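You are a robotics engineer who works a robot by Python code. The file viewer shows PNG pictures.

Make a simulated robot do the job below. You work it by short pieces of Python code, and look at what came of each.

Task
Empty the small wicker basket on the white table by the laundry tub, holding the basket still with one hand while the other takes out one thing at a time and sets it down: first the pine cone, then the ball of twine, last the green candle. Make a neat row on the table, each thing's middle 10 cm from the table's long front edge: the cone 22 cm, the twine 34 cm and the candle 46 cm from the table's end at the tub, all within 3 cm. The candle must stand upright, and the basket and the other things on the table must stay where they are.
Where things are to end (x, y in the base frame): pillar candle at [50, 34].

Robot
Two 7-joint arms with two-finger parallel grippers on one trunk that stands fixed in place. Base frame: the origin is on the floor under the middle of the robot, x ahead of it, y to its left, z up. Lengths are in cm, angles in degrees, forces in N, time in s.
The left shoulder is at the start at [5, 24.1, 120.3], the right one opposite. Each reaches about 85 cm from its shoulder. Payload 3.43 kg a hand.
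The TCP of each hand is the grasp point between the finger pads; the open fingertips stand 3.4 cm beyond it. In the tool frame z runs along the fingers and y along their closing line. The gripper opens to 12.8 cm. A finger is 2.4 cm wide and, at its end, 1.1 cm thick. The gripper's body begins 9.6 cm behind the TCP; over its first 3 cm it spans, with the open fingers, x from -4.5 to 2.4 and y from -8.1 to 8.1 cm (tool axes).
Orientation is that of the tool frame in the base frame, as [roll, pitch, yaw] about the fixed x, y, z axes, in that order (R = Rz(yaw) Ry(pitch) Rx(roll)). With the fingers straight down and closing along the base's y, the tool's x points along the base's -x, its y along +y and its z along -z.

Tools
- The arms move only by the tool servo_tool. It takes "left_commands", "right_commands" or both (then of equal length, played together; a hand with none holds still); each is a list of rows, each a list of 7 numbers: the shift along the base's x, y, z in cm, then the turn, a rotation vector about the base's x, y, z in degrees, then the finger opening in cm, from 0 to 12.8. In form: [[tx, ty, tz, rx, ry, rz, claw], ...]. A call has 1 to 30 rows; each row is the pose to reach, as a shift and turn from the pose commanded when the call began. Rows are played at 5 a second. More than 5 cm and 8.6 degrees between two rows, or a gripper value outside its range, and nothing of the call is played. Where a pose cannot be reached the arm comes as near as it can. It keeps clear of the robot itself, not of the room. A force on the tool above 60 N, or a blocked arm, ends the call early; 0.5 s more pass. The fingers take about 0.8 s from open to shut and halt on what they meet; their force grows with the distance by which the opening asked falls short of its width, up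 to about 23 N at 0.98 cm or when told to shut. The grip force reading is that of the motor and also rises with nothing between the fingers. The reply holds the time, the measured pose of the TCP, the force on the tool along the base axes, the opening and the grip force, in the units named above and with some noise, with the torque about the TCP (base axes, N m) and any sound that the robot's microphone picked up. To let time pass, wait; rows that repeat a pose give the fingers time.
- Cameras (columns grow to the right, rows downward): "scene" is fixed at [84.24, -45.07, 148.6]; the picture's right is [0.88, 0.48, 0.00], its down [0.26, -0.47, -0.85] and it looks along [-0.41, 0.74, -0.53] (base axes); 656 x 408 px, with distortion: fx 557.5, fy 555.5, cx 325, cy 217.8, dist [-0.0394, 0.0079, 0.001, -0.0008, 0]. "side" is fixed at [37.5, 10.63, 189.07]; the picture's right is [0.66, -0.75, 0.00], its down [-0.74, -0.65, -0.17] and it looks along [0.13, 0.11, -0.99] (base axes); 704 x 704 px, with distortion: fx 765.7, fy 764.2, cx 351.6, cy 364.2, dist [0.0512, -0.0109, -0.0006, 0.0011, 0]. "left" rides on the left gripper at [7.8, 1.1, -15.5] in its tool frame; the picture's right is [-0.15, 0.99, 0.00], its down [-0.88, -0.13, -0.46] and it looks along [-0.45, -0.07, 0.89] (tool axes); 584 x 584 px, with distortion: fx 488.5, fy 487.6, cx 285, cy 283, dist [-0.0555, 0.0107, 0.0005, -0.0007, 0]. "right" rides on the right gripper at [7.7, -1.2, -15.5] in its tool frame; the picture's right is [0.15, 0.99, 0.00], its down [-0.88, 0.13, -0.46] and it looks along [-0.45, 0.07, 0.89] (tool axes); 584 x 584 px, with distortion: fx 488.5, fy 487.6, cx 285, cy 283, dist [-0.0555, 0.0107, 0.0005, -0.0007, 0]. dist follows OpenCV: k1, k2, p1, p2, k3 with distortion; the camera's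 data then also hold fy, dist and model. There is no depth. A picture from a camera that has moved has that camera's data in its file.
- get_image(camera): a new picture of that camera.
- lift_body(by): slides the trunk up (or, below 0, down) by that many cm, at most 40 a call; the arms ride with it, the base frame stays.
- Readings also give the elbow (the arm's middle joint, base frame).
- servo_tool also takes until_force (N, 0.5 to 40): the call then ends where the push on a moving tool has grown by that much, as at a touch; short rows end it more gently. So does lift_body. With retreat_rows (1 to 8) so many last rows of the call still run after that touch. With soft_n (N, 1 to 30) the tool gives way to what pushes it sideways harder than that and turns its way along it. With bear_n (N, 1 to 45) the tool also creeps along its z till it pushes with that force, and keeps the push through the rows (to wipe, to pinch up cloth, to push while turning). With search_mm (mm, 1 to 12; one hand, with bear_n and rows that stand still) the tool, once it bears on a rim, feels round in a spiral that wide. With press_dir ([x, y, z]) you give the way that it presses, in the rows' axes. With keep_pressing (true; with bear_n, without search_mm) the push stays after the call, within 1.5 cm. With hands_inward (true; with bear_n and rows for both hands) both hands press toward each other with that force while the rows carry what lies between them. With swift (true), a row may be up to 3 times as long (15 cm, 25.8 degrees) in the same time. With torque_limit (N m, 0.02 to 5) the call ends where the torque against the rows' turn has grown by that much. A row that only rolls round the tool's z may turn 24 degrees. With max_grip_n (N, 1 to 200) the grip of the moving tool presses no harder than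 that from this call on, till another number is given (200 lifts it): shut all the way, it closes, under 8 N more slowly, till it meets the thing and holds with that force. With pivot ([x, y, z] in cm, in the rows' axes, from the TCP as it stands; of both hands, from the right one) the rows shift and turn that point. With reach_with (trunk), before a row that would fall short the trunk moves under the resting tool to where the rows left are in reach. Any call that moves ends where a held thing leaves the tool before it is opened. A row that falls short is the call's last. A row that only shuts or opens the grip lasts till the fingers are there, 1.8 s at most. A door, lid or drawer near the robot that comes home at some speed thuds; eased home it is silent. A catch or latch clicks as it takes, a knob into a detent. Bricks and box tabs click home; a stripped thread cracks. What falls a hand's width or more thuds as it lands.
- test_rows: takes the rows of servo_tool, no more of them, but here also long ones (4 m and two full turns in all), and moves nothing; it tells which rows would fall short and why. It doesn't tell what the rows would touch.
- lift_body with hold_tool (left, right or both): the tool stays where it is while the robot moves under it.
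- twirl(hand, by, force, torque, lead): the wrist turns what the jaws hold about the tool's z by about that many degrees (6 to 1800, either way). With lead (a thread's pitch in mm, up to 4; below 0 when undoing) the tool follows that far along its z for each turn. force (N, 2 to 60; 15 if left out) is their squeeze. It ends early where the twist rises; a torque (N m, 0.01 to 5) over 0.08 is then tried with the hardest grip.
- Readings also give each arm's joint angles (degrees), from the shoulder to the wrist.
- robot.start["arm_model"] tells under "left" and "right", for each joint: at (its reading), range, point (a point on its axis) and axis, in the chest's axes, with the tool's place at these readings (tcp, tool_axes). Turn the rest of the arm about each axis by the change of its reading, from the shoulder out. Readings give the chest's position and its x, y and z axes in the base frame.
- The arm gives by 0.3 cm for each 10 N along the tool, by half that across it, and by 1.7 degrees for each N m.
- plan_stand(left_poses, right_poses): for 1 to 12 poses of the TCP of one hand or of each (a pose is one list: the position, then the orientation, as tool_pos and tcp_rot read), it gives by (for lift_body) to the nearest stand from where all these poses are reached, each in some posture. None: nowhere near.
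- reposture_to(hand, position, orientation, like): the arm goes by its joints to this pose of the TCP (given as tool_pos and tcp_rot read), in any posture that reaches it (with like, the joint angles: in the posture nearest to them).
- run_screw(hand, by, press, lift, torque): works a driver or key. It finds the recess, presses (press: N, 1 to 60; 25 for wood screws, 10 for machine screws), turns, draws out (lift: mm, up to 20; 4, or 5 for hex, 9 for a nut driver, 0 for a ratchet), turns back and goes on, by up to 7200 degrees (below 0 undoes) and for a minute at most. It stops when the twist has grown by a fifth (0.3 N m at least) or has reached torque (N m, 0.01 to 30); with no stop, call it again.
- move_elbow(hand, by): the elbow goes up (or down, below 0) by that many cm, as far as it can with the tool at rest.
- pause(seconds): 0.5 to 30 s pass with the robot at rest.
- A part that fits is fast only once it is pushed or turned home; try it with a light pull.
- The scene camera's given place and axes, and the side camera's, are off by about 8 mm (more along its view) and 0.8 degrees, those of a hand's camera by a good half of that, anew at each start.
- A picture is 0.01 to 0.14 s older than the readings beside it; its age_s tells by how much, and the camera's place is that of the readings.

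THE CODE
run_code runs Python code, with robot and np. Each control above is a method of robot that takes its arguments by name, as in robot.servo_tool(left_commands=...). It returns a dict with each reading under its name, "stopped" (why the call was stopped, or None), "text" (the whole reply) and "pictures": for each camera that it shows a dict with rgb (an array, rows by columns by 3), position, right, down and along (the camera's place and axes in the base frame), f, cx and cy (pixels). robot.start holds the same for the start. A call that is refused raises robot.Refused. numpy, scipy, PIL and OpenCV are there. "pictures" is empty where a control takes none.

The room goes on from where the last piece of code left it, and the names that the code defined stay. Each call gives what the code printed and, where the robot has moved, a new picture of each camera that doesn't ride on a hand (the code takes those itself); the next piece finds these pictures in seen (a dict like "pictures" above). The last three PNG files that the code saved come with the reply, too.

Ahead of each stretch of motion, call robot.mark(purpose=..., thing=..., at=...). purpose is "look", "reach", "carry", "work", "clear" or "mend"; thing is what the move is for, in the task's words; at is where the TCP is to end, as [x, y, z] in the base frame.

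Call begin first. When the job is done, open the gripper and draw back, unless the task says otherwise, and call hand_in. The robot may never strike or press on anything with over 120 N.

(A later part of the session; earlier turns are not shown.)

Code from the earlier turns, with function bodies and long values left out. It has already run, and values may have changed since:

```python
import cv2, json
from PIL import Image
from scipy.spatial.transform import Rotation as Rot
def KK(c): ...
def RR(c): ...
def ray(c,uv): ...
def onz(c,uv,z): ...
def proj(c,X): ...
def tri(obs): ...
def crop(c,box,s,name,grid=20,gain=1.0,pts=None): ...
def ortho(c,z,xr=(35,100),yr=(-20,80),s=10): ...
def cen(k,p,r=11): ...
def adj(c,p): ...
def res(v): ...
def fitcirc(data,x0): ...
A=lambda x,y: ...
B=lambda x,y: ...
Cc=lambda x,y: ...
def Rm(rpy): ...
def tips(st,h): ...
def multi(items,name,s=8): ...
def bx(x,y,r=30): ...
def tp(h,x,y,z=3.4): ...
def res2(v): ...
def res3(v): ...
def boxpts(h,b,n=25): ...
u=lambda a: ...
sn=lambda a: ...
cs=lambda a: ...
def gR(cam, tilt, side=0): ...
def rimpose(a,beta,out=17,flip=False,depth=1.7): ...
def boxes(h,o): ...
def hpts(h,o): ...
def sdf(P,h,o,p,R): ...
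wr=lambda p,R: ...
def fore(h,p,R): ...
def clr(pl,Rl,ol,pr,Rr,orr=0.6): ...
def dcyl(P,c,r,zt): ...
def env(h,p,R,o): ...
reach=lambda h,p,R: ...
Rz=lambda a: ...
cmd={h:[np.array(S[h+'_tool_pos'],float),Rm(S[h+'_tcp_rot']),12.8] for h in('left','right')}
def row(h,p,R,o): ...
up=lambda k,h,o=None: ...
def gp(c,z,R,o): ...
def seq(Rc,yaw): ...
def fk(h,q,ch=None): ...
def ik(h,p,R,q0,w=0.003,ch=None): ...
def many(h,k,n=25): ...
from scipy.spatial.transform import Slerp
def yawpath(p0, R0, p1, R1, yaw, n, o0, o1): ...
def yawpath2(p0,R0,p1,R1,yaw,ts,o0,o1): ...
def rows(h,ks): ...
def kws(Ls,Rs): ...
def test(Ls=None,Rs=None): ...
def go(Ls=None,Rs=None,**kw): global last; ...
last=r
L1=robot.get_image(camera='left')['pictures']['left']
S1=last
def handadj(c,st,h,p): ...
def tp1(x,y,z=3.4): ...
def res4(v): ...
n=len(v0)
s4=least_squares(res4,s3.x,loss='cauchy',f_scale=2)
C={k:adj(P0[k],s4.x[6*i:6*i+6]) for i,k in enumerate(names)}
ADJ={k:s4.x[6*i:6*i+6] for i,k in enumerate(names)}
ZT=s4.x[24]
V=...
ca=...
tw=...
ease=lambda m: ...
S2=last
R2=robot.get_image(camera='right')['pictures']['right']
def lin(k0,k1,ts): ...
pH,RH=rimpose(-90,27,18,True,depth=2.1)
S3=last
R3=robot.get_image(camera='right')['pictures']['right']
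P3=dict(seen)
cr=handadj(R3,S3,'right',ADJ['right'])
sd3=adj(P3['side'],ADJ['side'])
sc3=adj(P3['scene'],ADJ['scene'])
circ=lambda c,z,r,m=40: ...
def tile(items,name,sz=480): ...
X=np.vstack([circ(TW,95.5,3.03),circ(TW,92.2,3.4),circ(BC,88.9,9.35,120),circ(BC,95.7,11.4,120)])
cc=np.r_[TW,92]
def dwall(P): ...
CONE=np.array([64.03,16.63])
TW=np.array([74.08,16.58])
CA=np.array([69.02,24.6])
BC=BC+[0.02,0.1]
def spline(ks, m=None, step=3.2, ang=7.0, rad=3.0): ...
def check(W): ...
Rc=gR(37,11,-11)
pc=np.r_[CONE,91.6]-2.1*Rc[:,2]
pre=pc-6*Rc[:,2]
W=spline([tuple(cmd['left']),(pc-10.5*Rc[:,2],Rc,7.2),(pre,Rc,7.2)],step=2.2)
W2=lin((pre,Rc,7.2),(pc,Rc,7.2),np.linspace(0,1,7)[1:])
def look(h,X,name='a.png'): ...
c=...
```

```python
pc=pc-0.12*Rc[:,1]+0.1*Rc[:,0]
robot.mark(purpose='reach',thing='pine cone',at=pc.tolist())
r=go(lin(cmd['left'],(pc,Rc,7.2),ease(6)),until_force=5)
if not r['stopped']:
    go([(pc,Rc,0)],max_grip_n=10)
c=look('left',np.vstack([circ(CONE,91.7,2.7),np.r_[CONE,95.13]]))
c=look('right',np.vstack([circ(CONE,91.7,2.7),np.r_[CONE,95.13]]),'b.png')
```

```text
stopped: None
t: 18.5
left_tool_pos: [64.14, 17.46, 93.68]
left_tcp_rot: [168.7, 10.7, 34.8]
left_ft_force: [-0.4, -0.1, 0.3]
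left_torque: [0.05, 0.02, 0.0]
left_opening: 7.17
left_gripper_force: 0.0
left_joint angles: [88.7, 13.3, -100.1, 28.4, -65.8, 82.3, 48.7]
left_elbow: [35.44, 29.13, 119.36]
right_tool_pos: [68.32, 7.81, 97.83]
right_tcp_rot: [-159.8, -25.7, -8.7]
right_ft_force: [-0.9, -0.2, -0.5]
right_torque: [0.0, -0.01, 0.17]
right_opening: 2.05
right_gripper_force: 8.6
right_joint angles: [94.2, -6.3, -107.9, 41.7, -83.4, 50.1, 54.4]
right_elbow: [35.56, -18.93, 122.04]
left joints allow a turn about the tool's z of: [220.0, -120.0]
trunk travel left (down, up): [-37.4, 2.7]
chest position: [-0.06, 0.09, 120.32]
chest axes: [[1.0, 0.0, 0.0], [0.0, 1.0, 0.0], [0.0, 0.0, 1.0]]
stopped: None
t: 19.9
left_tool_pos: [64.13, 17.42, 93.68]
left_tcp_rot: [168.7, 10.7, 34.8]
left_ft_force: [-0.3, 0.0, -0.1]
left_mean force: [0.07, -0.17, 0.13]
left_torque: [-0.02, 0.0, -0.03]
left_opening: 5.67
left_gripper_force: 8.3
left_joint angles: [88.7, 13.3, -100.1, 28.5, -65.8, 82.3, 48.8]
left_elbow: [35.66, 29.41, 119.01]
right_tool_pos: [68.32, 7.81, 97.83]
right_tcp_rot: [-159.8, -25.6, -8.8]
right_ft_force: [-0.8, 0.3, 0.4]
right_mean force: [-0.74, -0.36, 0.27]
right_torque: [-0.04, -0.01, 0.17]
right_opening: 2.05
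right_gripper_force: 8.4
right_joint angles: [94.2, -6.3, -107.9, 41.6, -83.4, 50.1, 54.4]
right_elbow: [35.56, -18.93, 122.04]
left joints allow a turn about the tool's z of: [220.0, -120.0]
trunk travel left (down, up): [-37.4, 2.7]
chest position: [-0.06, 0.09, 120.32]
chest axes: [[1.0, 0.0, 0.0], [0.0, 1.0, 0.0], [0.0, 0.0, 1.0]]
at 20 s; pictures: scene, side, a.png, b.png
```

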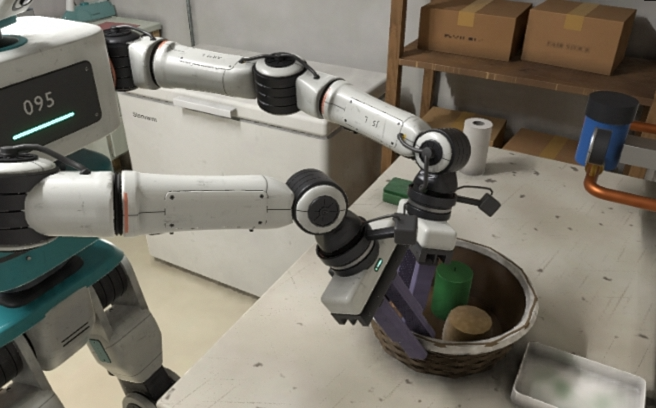

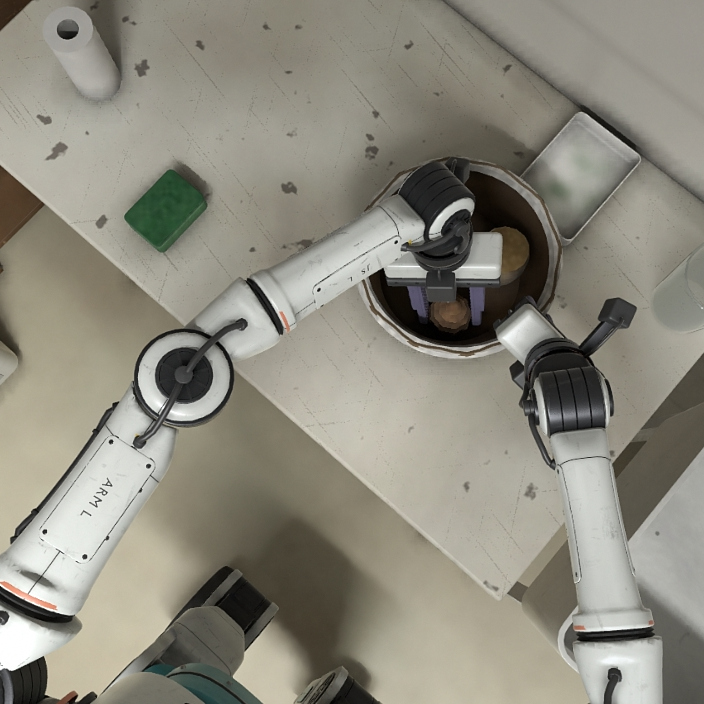

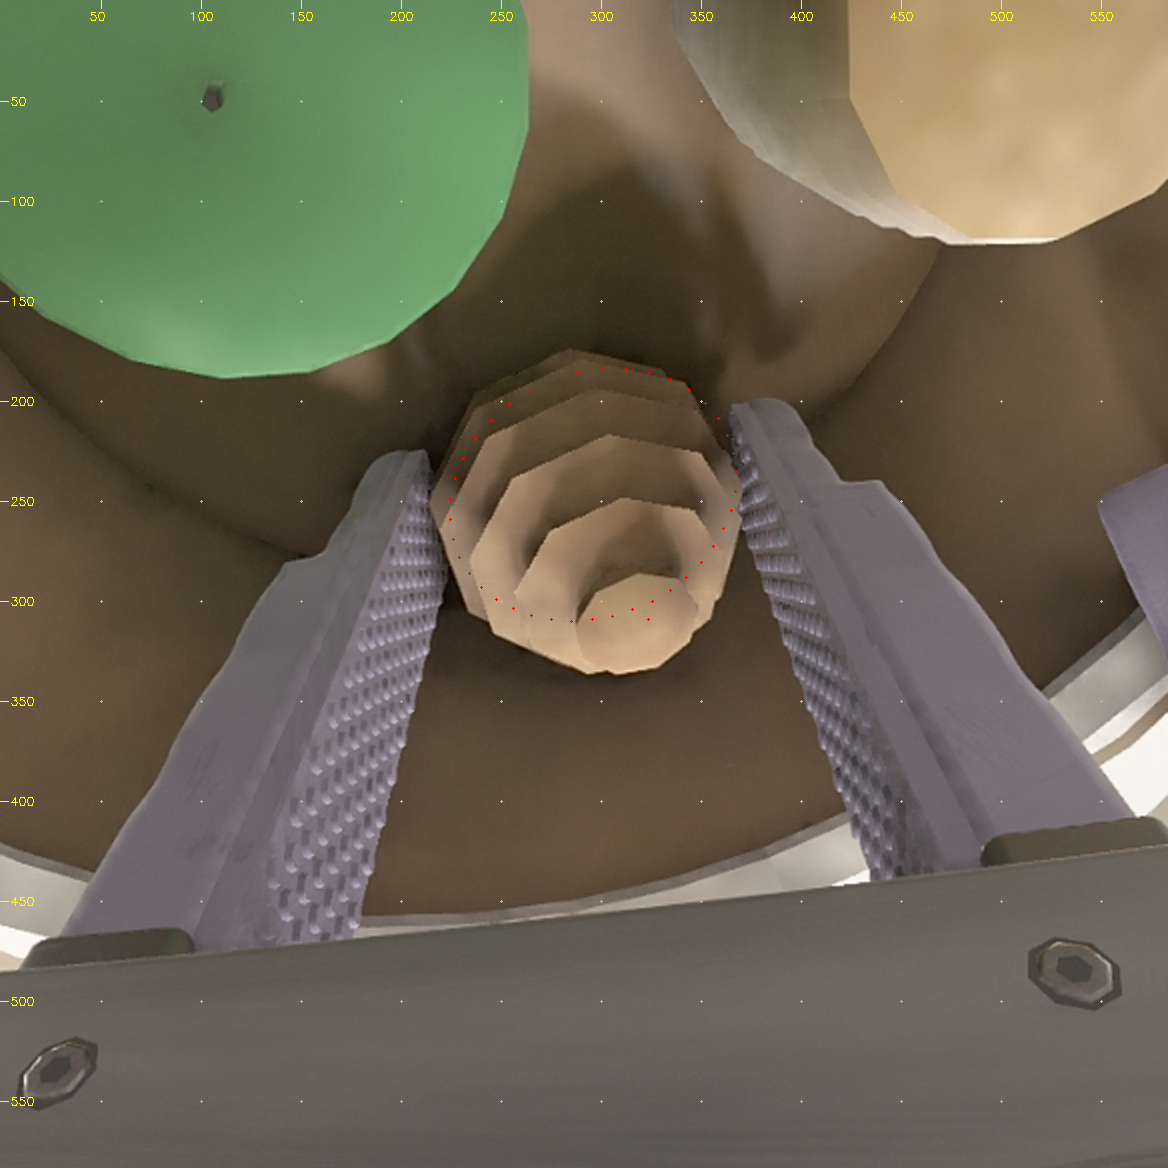

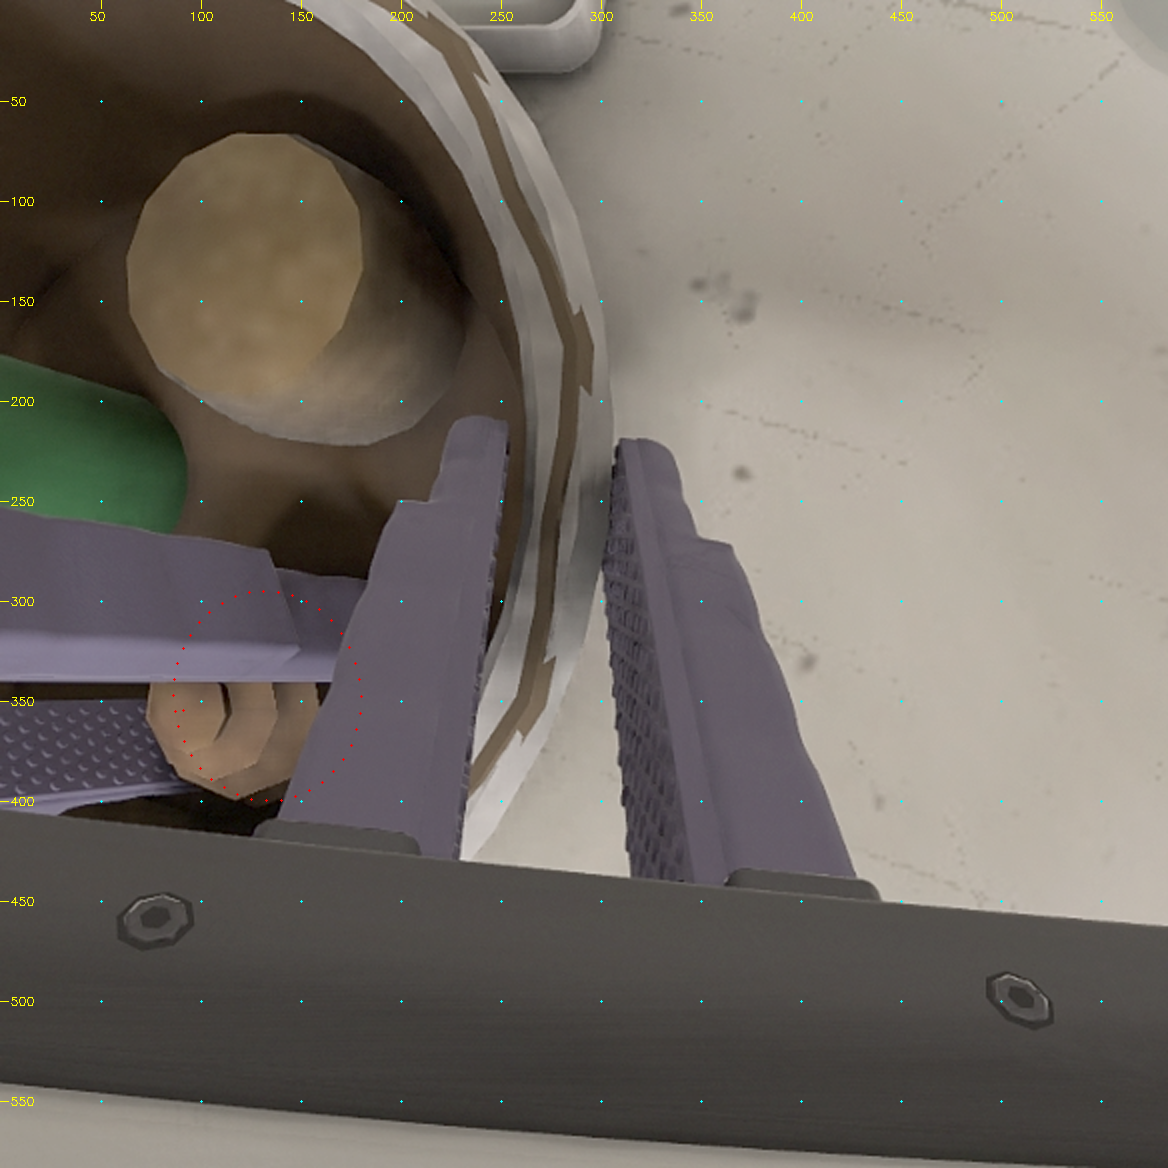

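```python
offc=Rc.T@(np.r_[CONE+[0,0.1],91.6]-pc)
Rp=Rz(18)@Rc
at=lambda xyz,R,off,o=0:(np.array(xyz,float)-R@off,R,o)
ks=[tuple(cmd['left']),at([63.3,19.3,103.5],Rc,offc),at([52,15,103.5],Rz(12)@Rc,offc),at([50,10.5,97],Rp,offc),at([50,10,92.4],Rp,offc)]
W=spline(ks,step=2.8)
check([(k[0],k[1],5.7) for k in W]); r=test(W)
if 'every row' in r['text']:
    robot.mark(purpose='carry',thing='pine cone',at=at([50,10,91],Rp,offc)[0].tolist())
    go(W)
    c=look('left',np.vstack([circ([50,10],92.5,2.7),[50,10,95.93]]))
    s_=adj(robot.get_image(camera='scene')['pictures']['scene'],ADJ['scene'])
    crop(s_,(240,260,360,370),7,'b.png',pts=proj(s_,circ([50,10],ZT,2)))
```

```text
16 hands 3.0 wall,cone,twine,candle,floor [ 1.2 -0.5  3.1  3.6  1.3] reach 60.1
every row is in reach
stopped: None
t: 23.6
left_tool_pos: [49.87, 10.6, 94.45]
left_tcp_rot: [168.7, 10.9, 52.8]
left_ft_force: [-0.4, 0.5, -0.1]
left_torque: [0.02, 0.01, 0.0]
left_opening: 5.67
left_gripper_force: 8.2
left_joint angles: [100.1, 34.7, -109.6, 93.9, -75.4, 61.6, 108.1]
left_elbow: [31.28, 40.55, 124.48]
right_tool_pos: [68.32, 7.82, 97.83]
right_tcp_rot: [-159.8, -25.6, -8.8]
right_ft_force: [-1.1, -0.5, -0.8]
right_torque: [-0.01, -0.04, 0.15]
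right_opening: 2.05
right_gripper_force: 8.7
right_joint angles: [94.1, -6.3, -107.9, 41.6, -83.4, 50.1, 54.4]
right_elbow: [35.56, -18.93, 122.04]
left joints allow a turn about the tool's z of: [280.0, -80.0]
trunk travel left (down, up): [-37.4, 2.7]
chest position: [-0.06, 0.09, 120.35]
chest axes: [[1.0, 0.0, 0.0], [0.0, 1.0, 0.0], [0.0, 0.0, 1.0]]
at 24 s; pictures: scene, side, a.png, b.png
```

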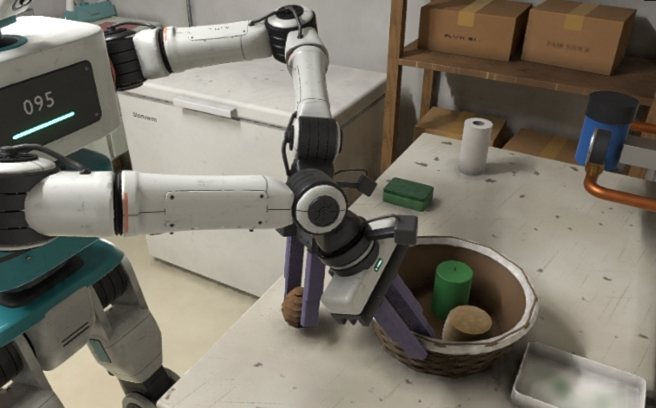

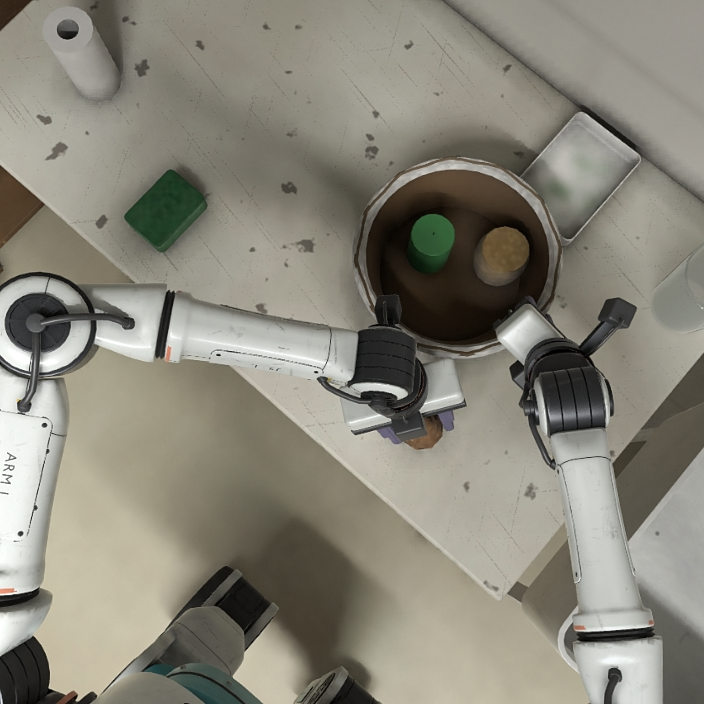

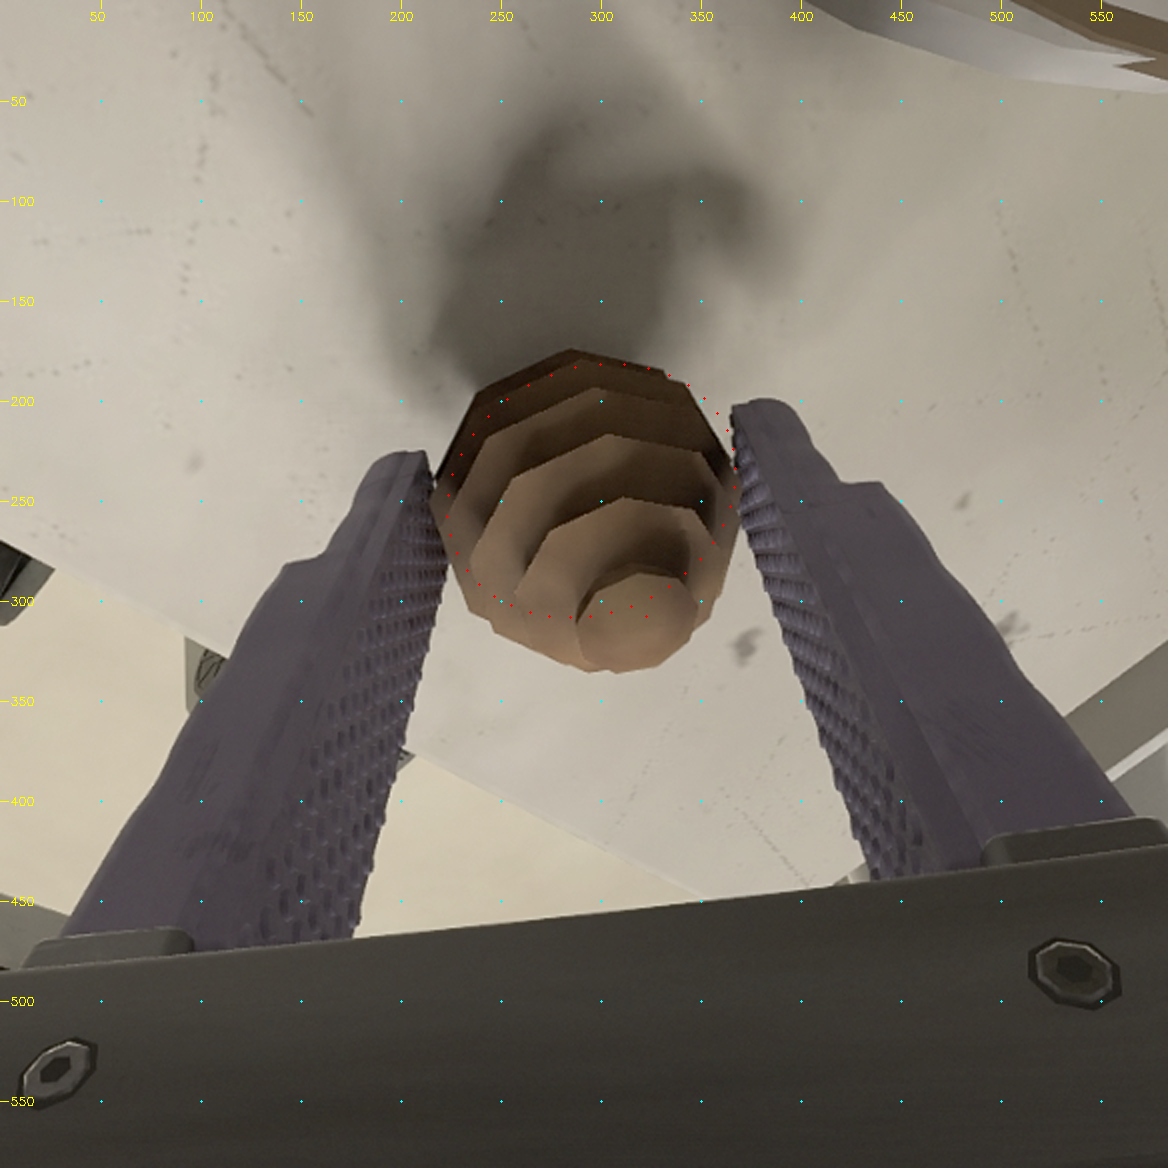

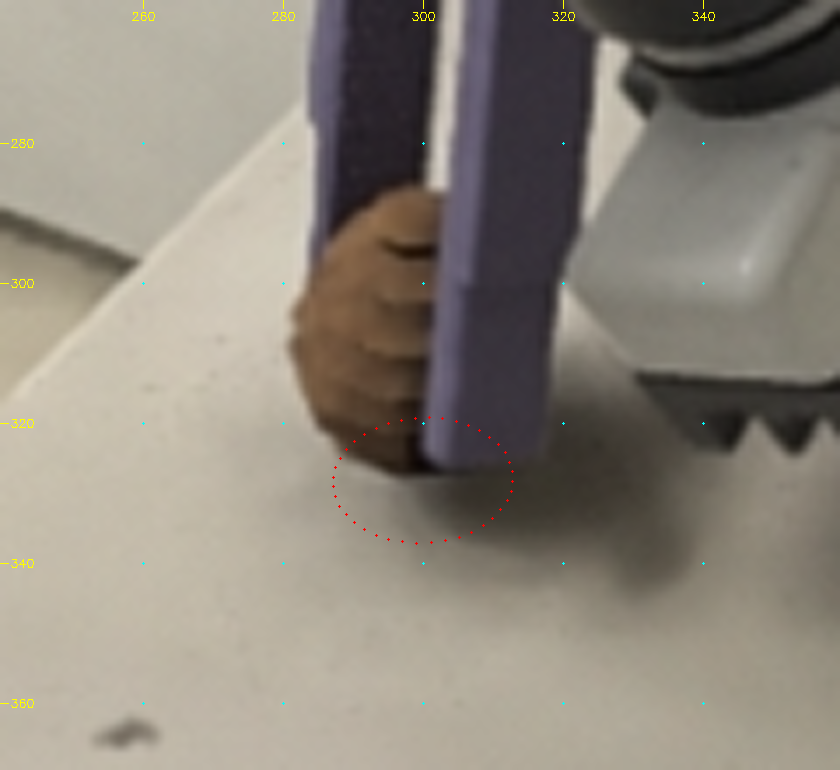

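```python
k=tuple(cmd['left'])
robot.mark(purpose='carry',thing='pine cone',at=(k[0]-[0,0,1.5]).tolist())
r=go([up(k,-d) for d in (0.45,0.85,1.1,1.3,1.5,1.7,1.9,2.1,2.3)],until_force=2)
c=look('left',np.vstack([circ([50,10],91,2.7)]))
s_=adj(robot.get_image(camera='scene')['pictures']['scene'],ADJ['scene'])
crop(s_,(240,260,360,370),7,'b.png',pts=proj(s_,circ([50,10],ZT,2)))
```

```text
stopped: stopped in row 6 (left hand): the force on the tool changed by as much as was asked; the commanded pose now lies on the row's line, as far along as the tool got
t: 25.2
left_tool_pos: [49.81, 10.63, 93.09]
left_tcp_rot: [168.7, 10.9, 52.8]
left_ft_force: [-0.5, -0.4, -0.2]
left_torque: [-0.04, 0.0, 0.0]
left_opening: 5.67
left_gripper_force: 8.0
left_joint angles: [98.7, 34.5, -110.1, 93.6, -76.4, 60.4, 108.1]
left_elbow: [31.22, 40.14, 123.26]
right_tool_pos: [68.31, 7.81, 97.83]
right_tcp_rot: [-159.7, -25.7, -8.6]
right_ft_force: [-0.8, 0.6, -0.8]
right_torque: [0.01, -0.04, 0.09]
right_opening: 2.02
right_gripper_force: 8.6
right_joint angles: [94.1, -6.2, -107.9, 41.8, -83.4, 50.0, 54.2]
right_elbow: [35.84, -18.82, 121.8]
left joints allow a turn about the tool's z of: [280.0, -80.0]
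trunk travel left (down, up): [-37.4, 2.7]
chest position: [-0.06, 0.09, 120.35]
chest axes: [[1.0, 0.0, 0.0], [0.0, 1.0, 0.0], [0.0, 0.0, 1.0]]
stopped in row 6 (left hand): the force on the tool changed by as much as was asked; the commanded pose now lies on the row's line, as far along as the tool got
at 25 s; pictures: scene, side, a.png, b.png
```

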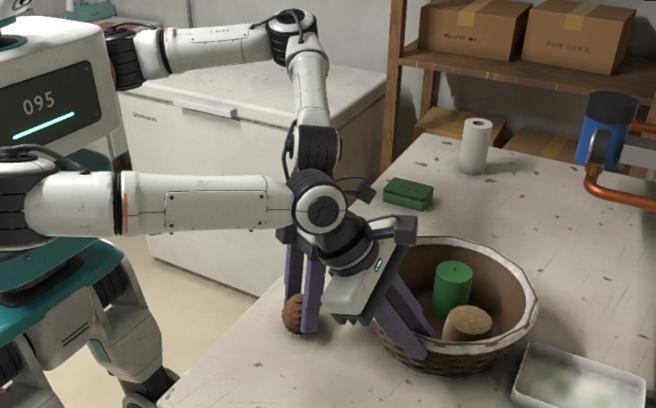

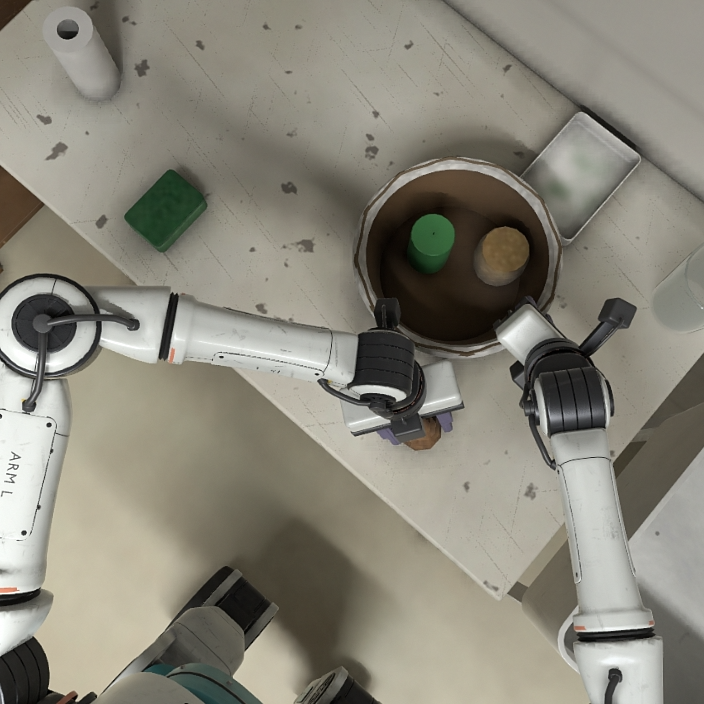

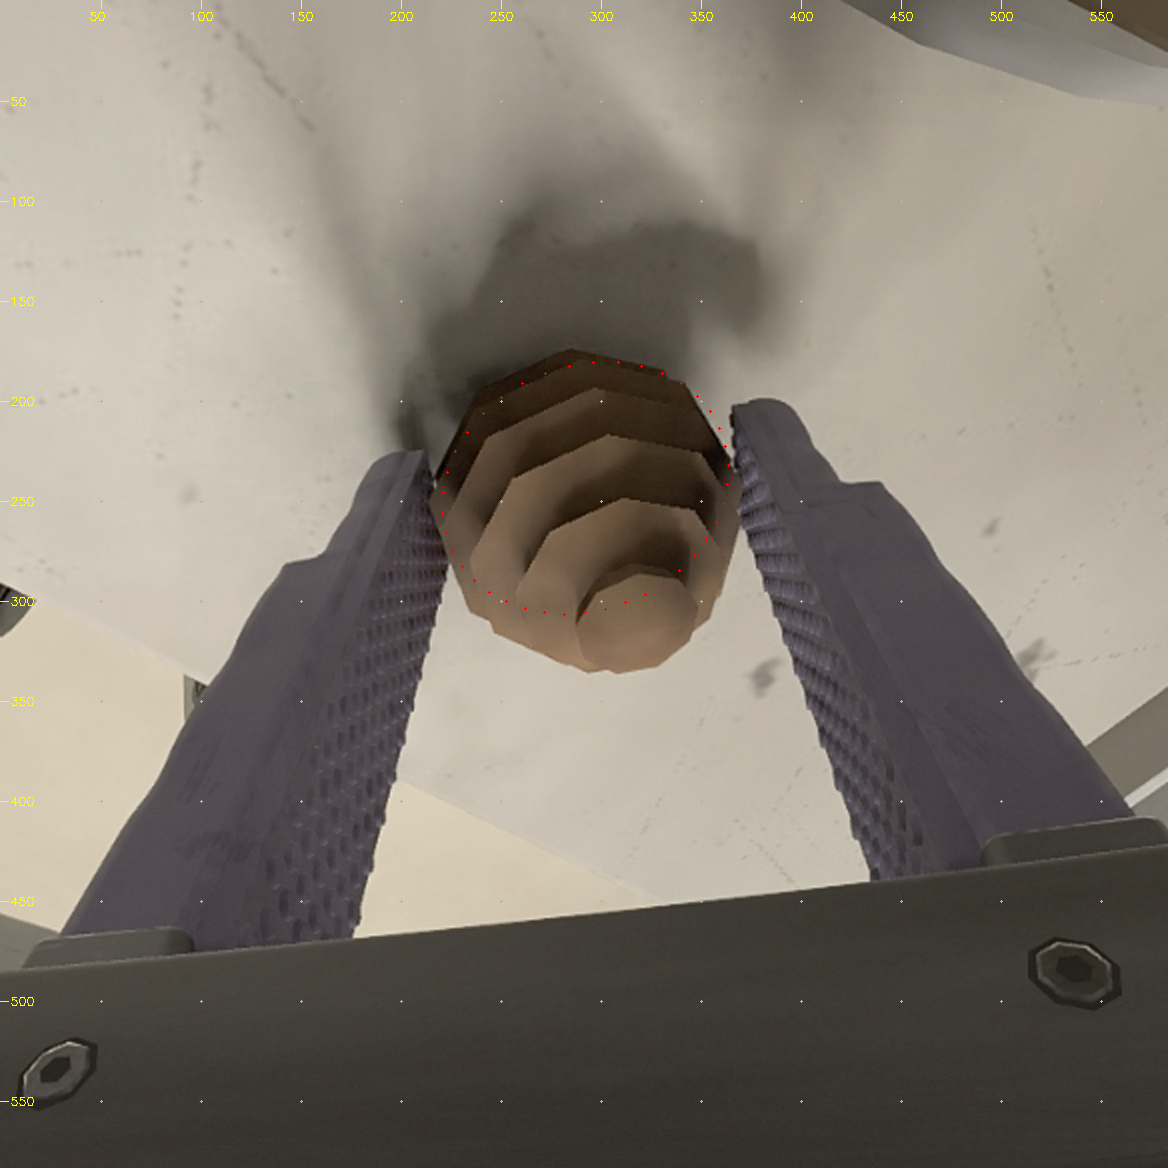

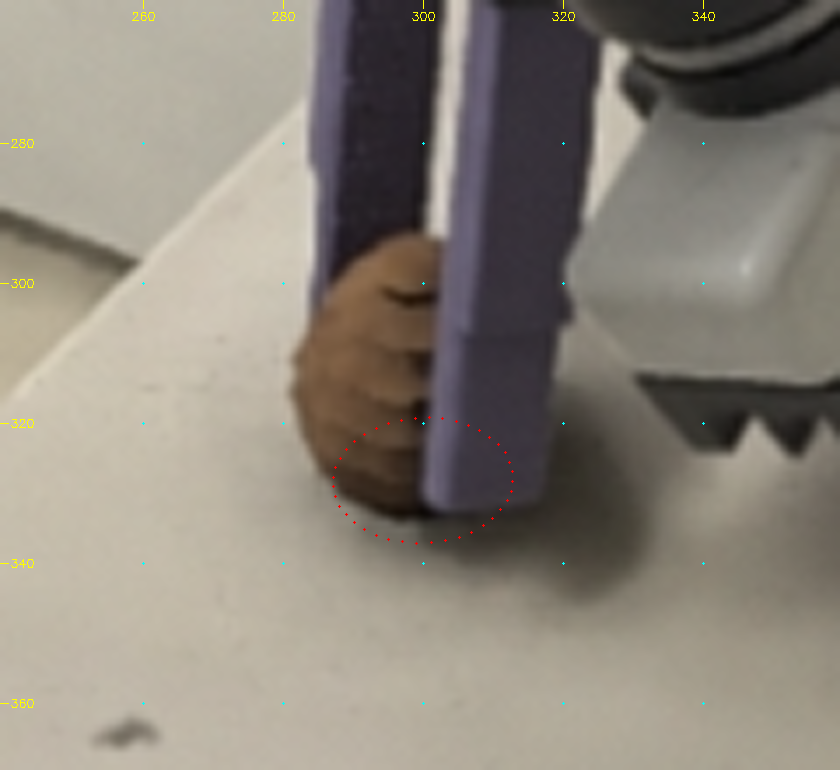

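```python
CONE=np.array([50.,10.])
sdn=adj(seen['side'],ADJ['side'])
crop(sdn,(340,140,580,380),4,'a.png',gain=1.5,pts=proj(sdn,np.vstack([circ(TW,95.52,3.03),circ(CA,96.73,2.78)])))
for cam,tilt,side in[(320,-33,0),(325,-31,0),(315,-36,0),(320,-34,4),(320,-34,-4),(330,-30,0),(330,-31,-4)]:
  for zg in (92.6,):
    Rl=gR(cam,tilt,side); pl=np.r_[TW,zg]-2*Rl[:,2]
    print(cam,tilt,side,'reach',round(reach('left',pl,Rl),1),env('left',pl,Rl,8.4),[round(float(clr(pl+[0,0,h],Rl,8.4,pH,RH,2.1)),1) for h in(0,3,6,10)],[round(float(clr(pl-h*Rl[:,2],Rl,8.4,pH,RH,2.1)),1) for h in(3,6,10)],np.min([env('left',pl-h*Rl[:,2],Rl,8.4) for h in range(10)],0))
```

```text
320 -33 0 reach 58.7 [ 0.4 13.9  0.8  1.8  2. ] [1.5, 1.3, 1.8, 3.0] [2.0, 3.0, 4.8] [ 0.4 13.9  0.8  1.8  2. ]
325 -31 0 reach 58.6 [ 0.2 13.7  0.8  1.7  2. ] [1.2, 1.3, 1.7, 2.9] [1.8, 2.5, 4.1] [ 0.2 13.7  0.8  1.7  2. ]
315 -36 0 reach 58.9 [ 0.1 14.1  0.8  1.9  2. ] [1.8, 1.3, 1.9, 3.1] [2.3, 3.5, 5.5] [ 0.1 14.1  0.8  1.9  2. ]
320 -34 4 reach 57.5 [ 0.4 13.1  0.6  1.8  1.6] [1.5, 1.3, 1.7, 3.0] [1.9, 2.7, 4.3] [ 0.4 13.1  0.6  1.8  1.6]
320 -34 -4 reach 59.5 [ 0.3 14.4  0.6  1.7  1.6] [1.5, 1.3, 1.9, 3.1] [2.1, 3.4, 5.3] [ 0.3 14.4  0.6  1.6  1.6]
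330 -30 0 reach 58.3 [-0.1 13.6  0.8  1.5  2. ] [1.0, 1.4, 1.6, 3.0] [1.6, 2.2, 3.6] [-0.1 13.6  0.8  1.4  2. ]
330 -31 -4 reach 58.7 [ 0.  14.1  0.6  1.2  1.6] [1.2, 1.4, 1.7, 3.1] [1.7, 2.6, 4.2] [ 0.  14.1  0.6  1.2  1.6]
at 25 s; pictures: a.png
```

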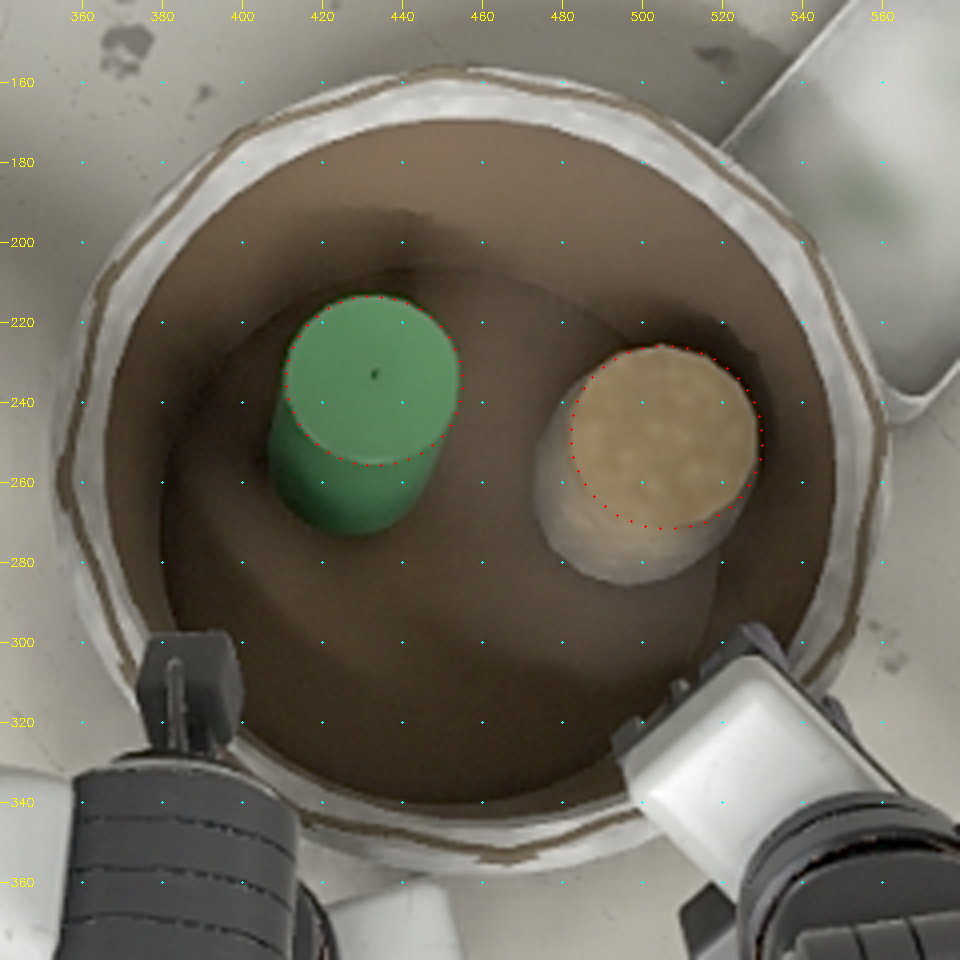

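```python
TW=np.array([74.11,16.65]); CA=np.array([69.04,24.63]); BC=np.array([69.1,20.66])
Rt=gR(319,-33); pt=np.r_[TW,92.6]-2.15*Rt[:,2]
p,R,_=cmd['left']
Wc=[(p,R,7.6)]
k1=(p-4.5*R[:,2]+[0,0,3.5],R,7.6)
Rmid=Slerp([0,1],Rot.from_matrix([R,Rt]))
ks=[(p,R,7.6),k1,(np.array([51.5,15,106]),Rmid(.1).as_matrix(),7.8),(np.array([60,20,106]),Rmid(.6).as_matrix(),8.1),(pt-11*Rt[:,2],Rt,8.4),(pt-6.5*Rt[:,2],Rt,8.4)]
W=spline(ks,step=3.0,ang=7.5)
check(W); W2=lin(W[-1],(pt,Rt,8.4),[.5,1]); r=test(Wc+W+W2)
if 'every row' in r['text']:
    robot.mark(purpose='clear',thing='pine cone',at=k1[0].tolist())
    go(Wc+lin((p,R,7.6),k1,[.12,.38,.7,1]))
    W=spline(ks[1:],step=3.0,ang=7.5); check(W)
    robot.mark(purpose='reach',thing='ball of twine',at=pt.tolist())
    go(W)
    c=look('left',np.vstack([circ(TW,95.52,3.03),circ(TW,92.2,3.4)]+[pt+Rt@np.array([x,y,3.4]) for x in(-1.2,1.2) for y in(-5.3,-4.2,4.2,5.3)]))
```

```text
21 hands 2.8 wall,cone,twine,candle,floor [4.1 0.3 2.1 1.9 0.8] reach 56.0
every row is in reach
stopped: None
t: 27.1
left_tool_pos: [49.75, 11.85, 100.91]
left_tcp_rot: [168.7, 11.0, 52.9]
left_ft_force: [-0.2, -0.1, 0.5]
left_torque: [-0.04, 0.01, 0.01]
left_opening: 7.52
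left_gripper_force: 0.1
left_joint angles: [105.9, 37.5, -105.7, 95.1, -70.8, 69.2, 107.3]
left_elbow: [29.94, 41.68, 126.95]
right_tool_pos: [68.31, 7.81, 97.83]
right_tcp_rot: [-159.7, -25.7, -8.6]
right_ft_force: [-1.2, -1.6, 0.3]
right_torque: [0.07, -0.09, 0.15]
right_opening: 2.02
right_gripper_force: 8.6
right_joint angles: [94.1, -6.2, -107.9, 41.8, -83.4, 50.0, 54.2]
right_elbow: [35.84, -18.82, 121.8]
left joints allow a turn about the tool's z of: [280.0, -80.0]
trunk travel left (down, up): [-37.4, 2.7]
chest position: [-0.06, 0.09, 120.35]
chest axes: [[1.0, 0.0, 0.0], [0.0, 1.0, 0.0], [0.0, 0.0, 1.0]]
18 hands 2.8 wall,cone,twine,candle,floor [4.1 3.  2.1 1.9 7.6] reach 56.0
stopped: None
t: 31.2
left_tool_pos: [70.67, 19.78, 99.77]
left_tcp_rot: [-179.9, -33.1, -41.1]
left_ft_force: [-0.4, -0.1, -0.2]
left_torque: [0.0, -0.04, -0.01]
left_opening: 8.44
left_gripper_force: 0.0
left_joint angles: [90.6, 31.0, -93.0, 54.7, -76.9, 56.7, -20.7]
left_elbow: [32.49, 38.46, 120.74]
right_tool_pos: [68.3, 7.81, 97.83]
right_tcp_rot: [-159.7, -25.7, -8.5]
right_ft_force: [-0.2, -0.8, -1.0]
right_torque: [-0.02, -0.03, 0.13]
right_opening: 2.02
right_gripper_force: 8.6
right_joint angles: [94.1, -6.2, -107.9, 41.8, -83.4, 49.9, 54.1]
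right_elbow: [35.84, -18.82, 121.8]
left joints allow a turn about the tool's z of: [150.0, -200.0]
trunk travel left (down, up): [-37.4, 2.7]
chest position: [-0.06, 0.0, 120.29]
chest axes: [[1.0, 0.0, 0.0], [0.0, 1.0, 0.0001], [0.0, -0.0001, 1.0]]
at 31 s; pictures: scene, side, a.png
```

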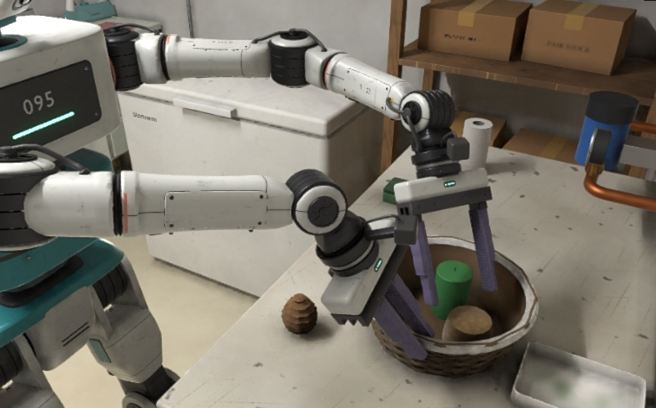

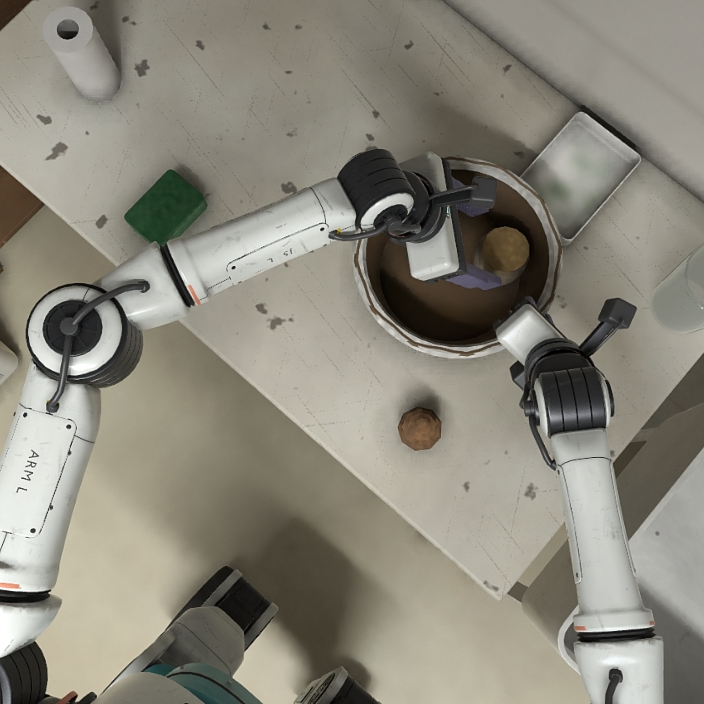

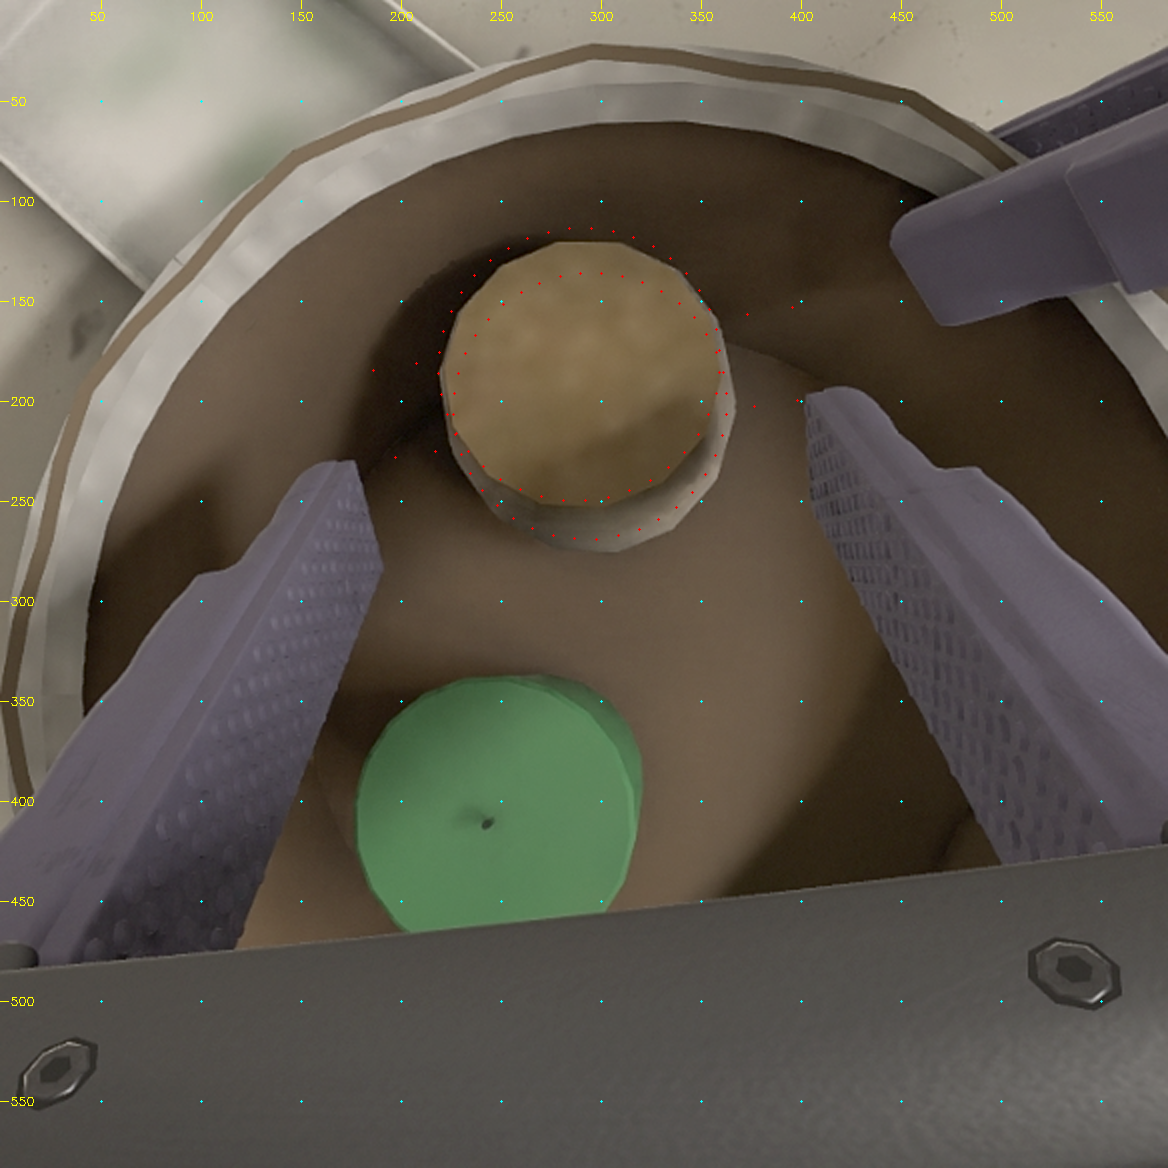

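```python
TW=TW-0.2*u(319)[:2]; pt=np.r_[TW,92.6]-2.1*Rt[:,2]
robot.mark(purpose='reach',thing='ball of twine',at=pt.tolist())
r=go(lin(cmd['left'],(pt,Rt,8.4),ease(6)),until_force=5)
if not r['stopped']:
    go([(pt,Rt,0)],max_grip_n=14)
c=look('left',np.vstack([circ(TW,95.52,3.03)]))
```

```text
stopped: None
t: 34.1
left_tool_pos: [73.19, 17.59, 94.37]
left_tcp_rot: [-179.9, -33.1, -41.1]
left_ft_force: [-0.2, -0.5, -0.1]
left_torque: [-0.03, -0.02, -0.03]
left_opening: 8.44
left_gripper_force: 0.1
left_joint angles: [84.5, 21.3, -91.6, 39.7, -75.6, 53.6, -28.1]
left_elbow: [34.4, 33.49, 117.31]
right_tool_pos: [68.3, 7.82, 97.83]
right_tcp_rot: [-159.7, -25.7, -8.5]
right_ft_force: [-0.5, 0.3, 1.1]
right_torque: [0.03, -0.02, 0.16]
right_opening: 2.02
right_gripper_force: 8.1
right_joint angles: [94.1, -6.2, -107.9, 41.8, -83.4, 50.0, 54.2]
right_elbow: [35.84, -18.82, 121.8]
left joints allow a turn about the tool's z of: [140.0, -200.0]
trunk travel left (down, up): [-37.4, 2.7]
chest position: [-0.06, 0.01, 120.29]
chest axes: [[1.0, 0.0, 0.0], [0.0, 1.0, 0.0], [0.0, 0.0, 1.0]]
stopped: None
t: 35.6
left_tool_pos: [73.22, 17.49, 94.29]
left_tcp_rot: [-179.9, -33.1, -41.1]
left_ft_force: [0.4, -0.4, -0.1]
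left_mean force: [0.0, -0.08, 0.15]
left_torque: [-0.02, -0.04, -0.01]
left_opening: 6.4
left_gripper_force: 7.4
left_joint angles: [84.5, 21.1, -91.5, 39.3, -75.5, 53.7, -28.3]
left_elbow: [34.6, 33.29, 117.27]
right_tool_pos: [68.3, 7.82, 97.83]
right_tcp_rot: [-159.7, -25.7, -8.5]
right_ft_force: [-0.6, 0.4, 0.6]
right_mean force: [-0.82, -0.24, -0.26]
right_torque: [0.01, -0.03, 0.09]
right_opening: 2.02
right_gripper_force: 8.1
right_joint angles: [94.1, -6.2, -107.9, 41.8, -83.4, 50.0, 54.2]
right_elbow: [35.84, -18.82, 121.8]
left joints allow a turn about the tool's z of: [140.0, -200.0]
trunk travel left (down, up): [-37.4, 2.7]
chest position: [-0.06, 0.01, 120.29]
chest axes: [[1.0, 0.0, 0.0], [0.0, 1.0, 0.0], [0.0, 0.0, 1.0]]
at 36 s; pictures: scene, side, a.png
```

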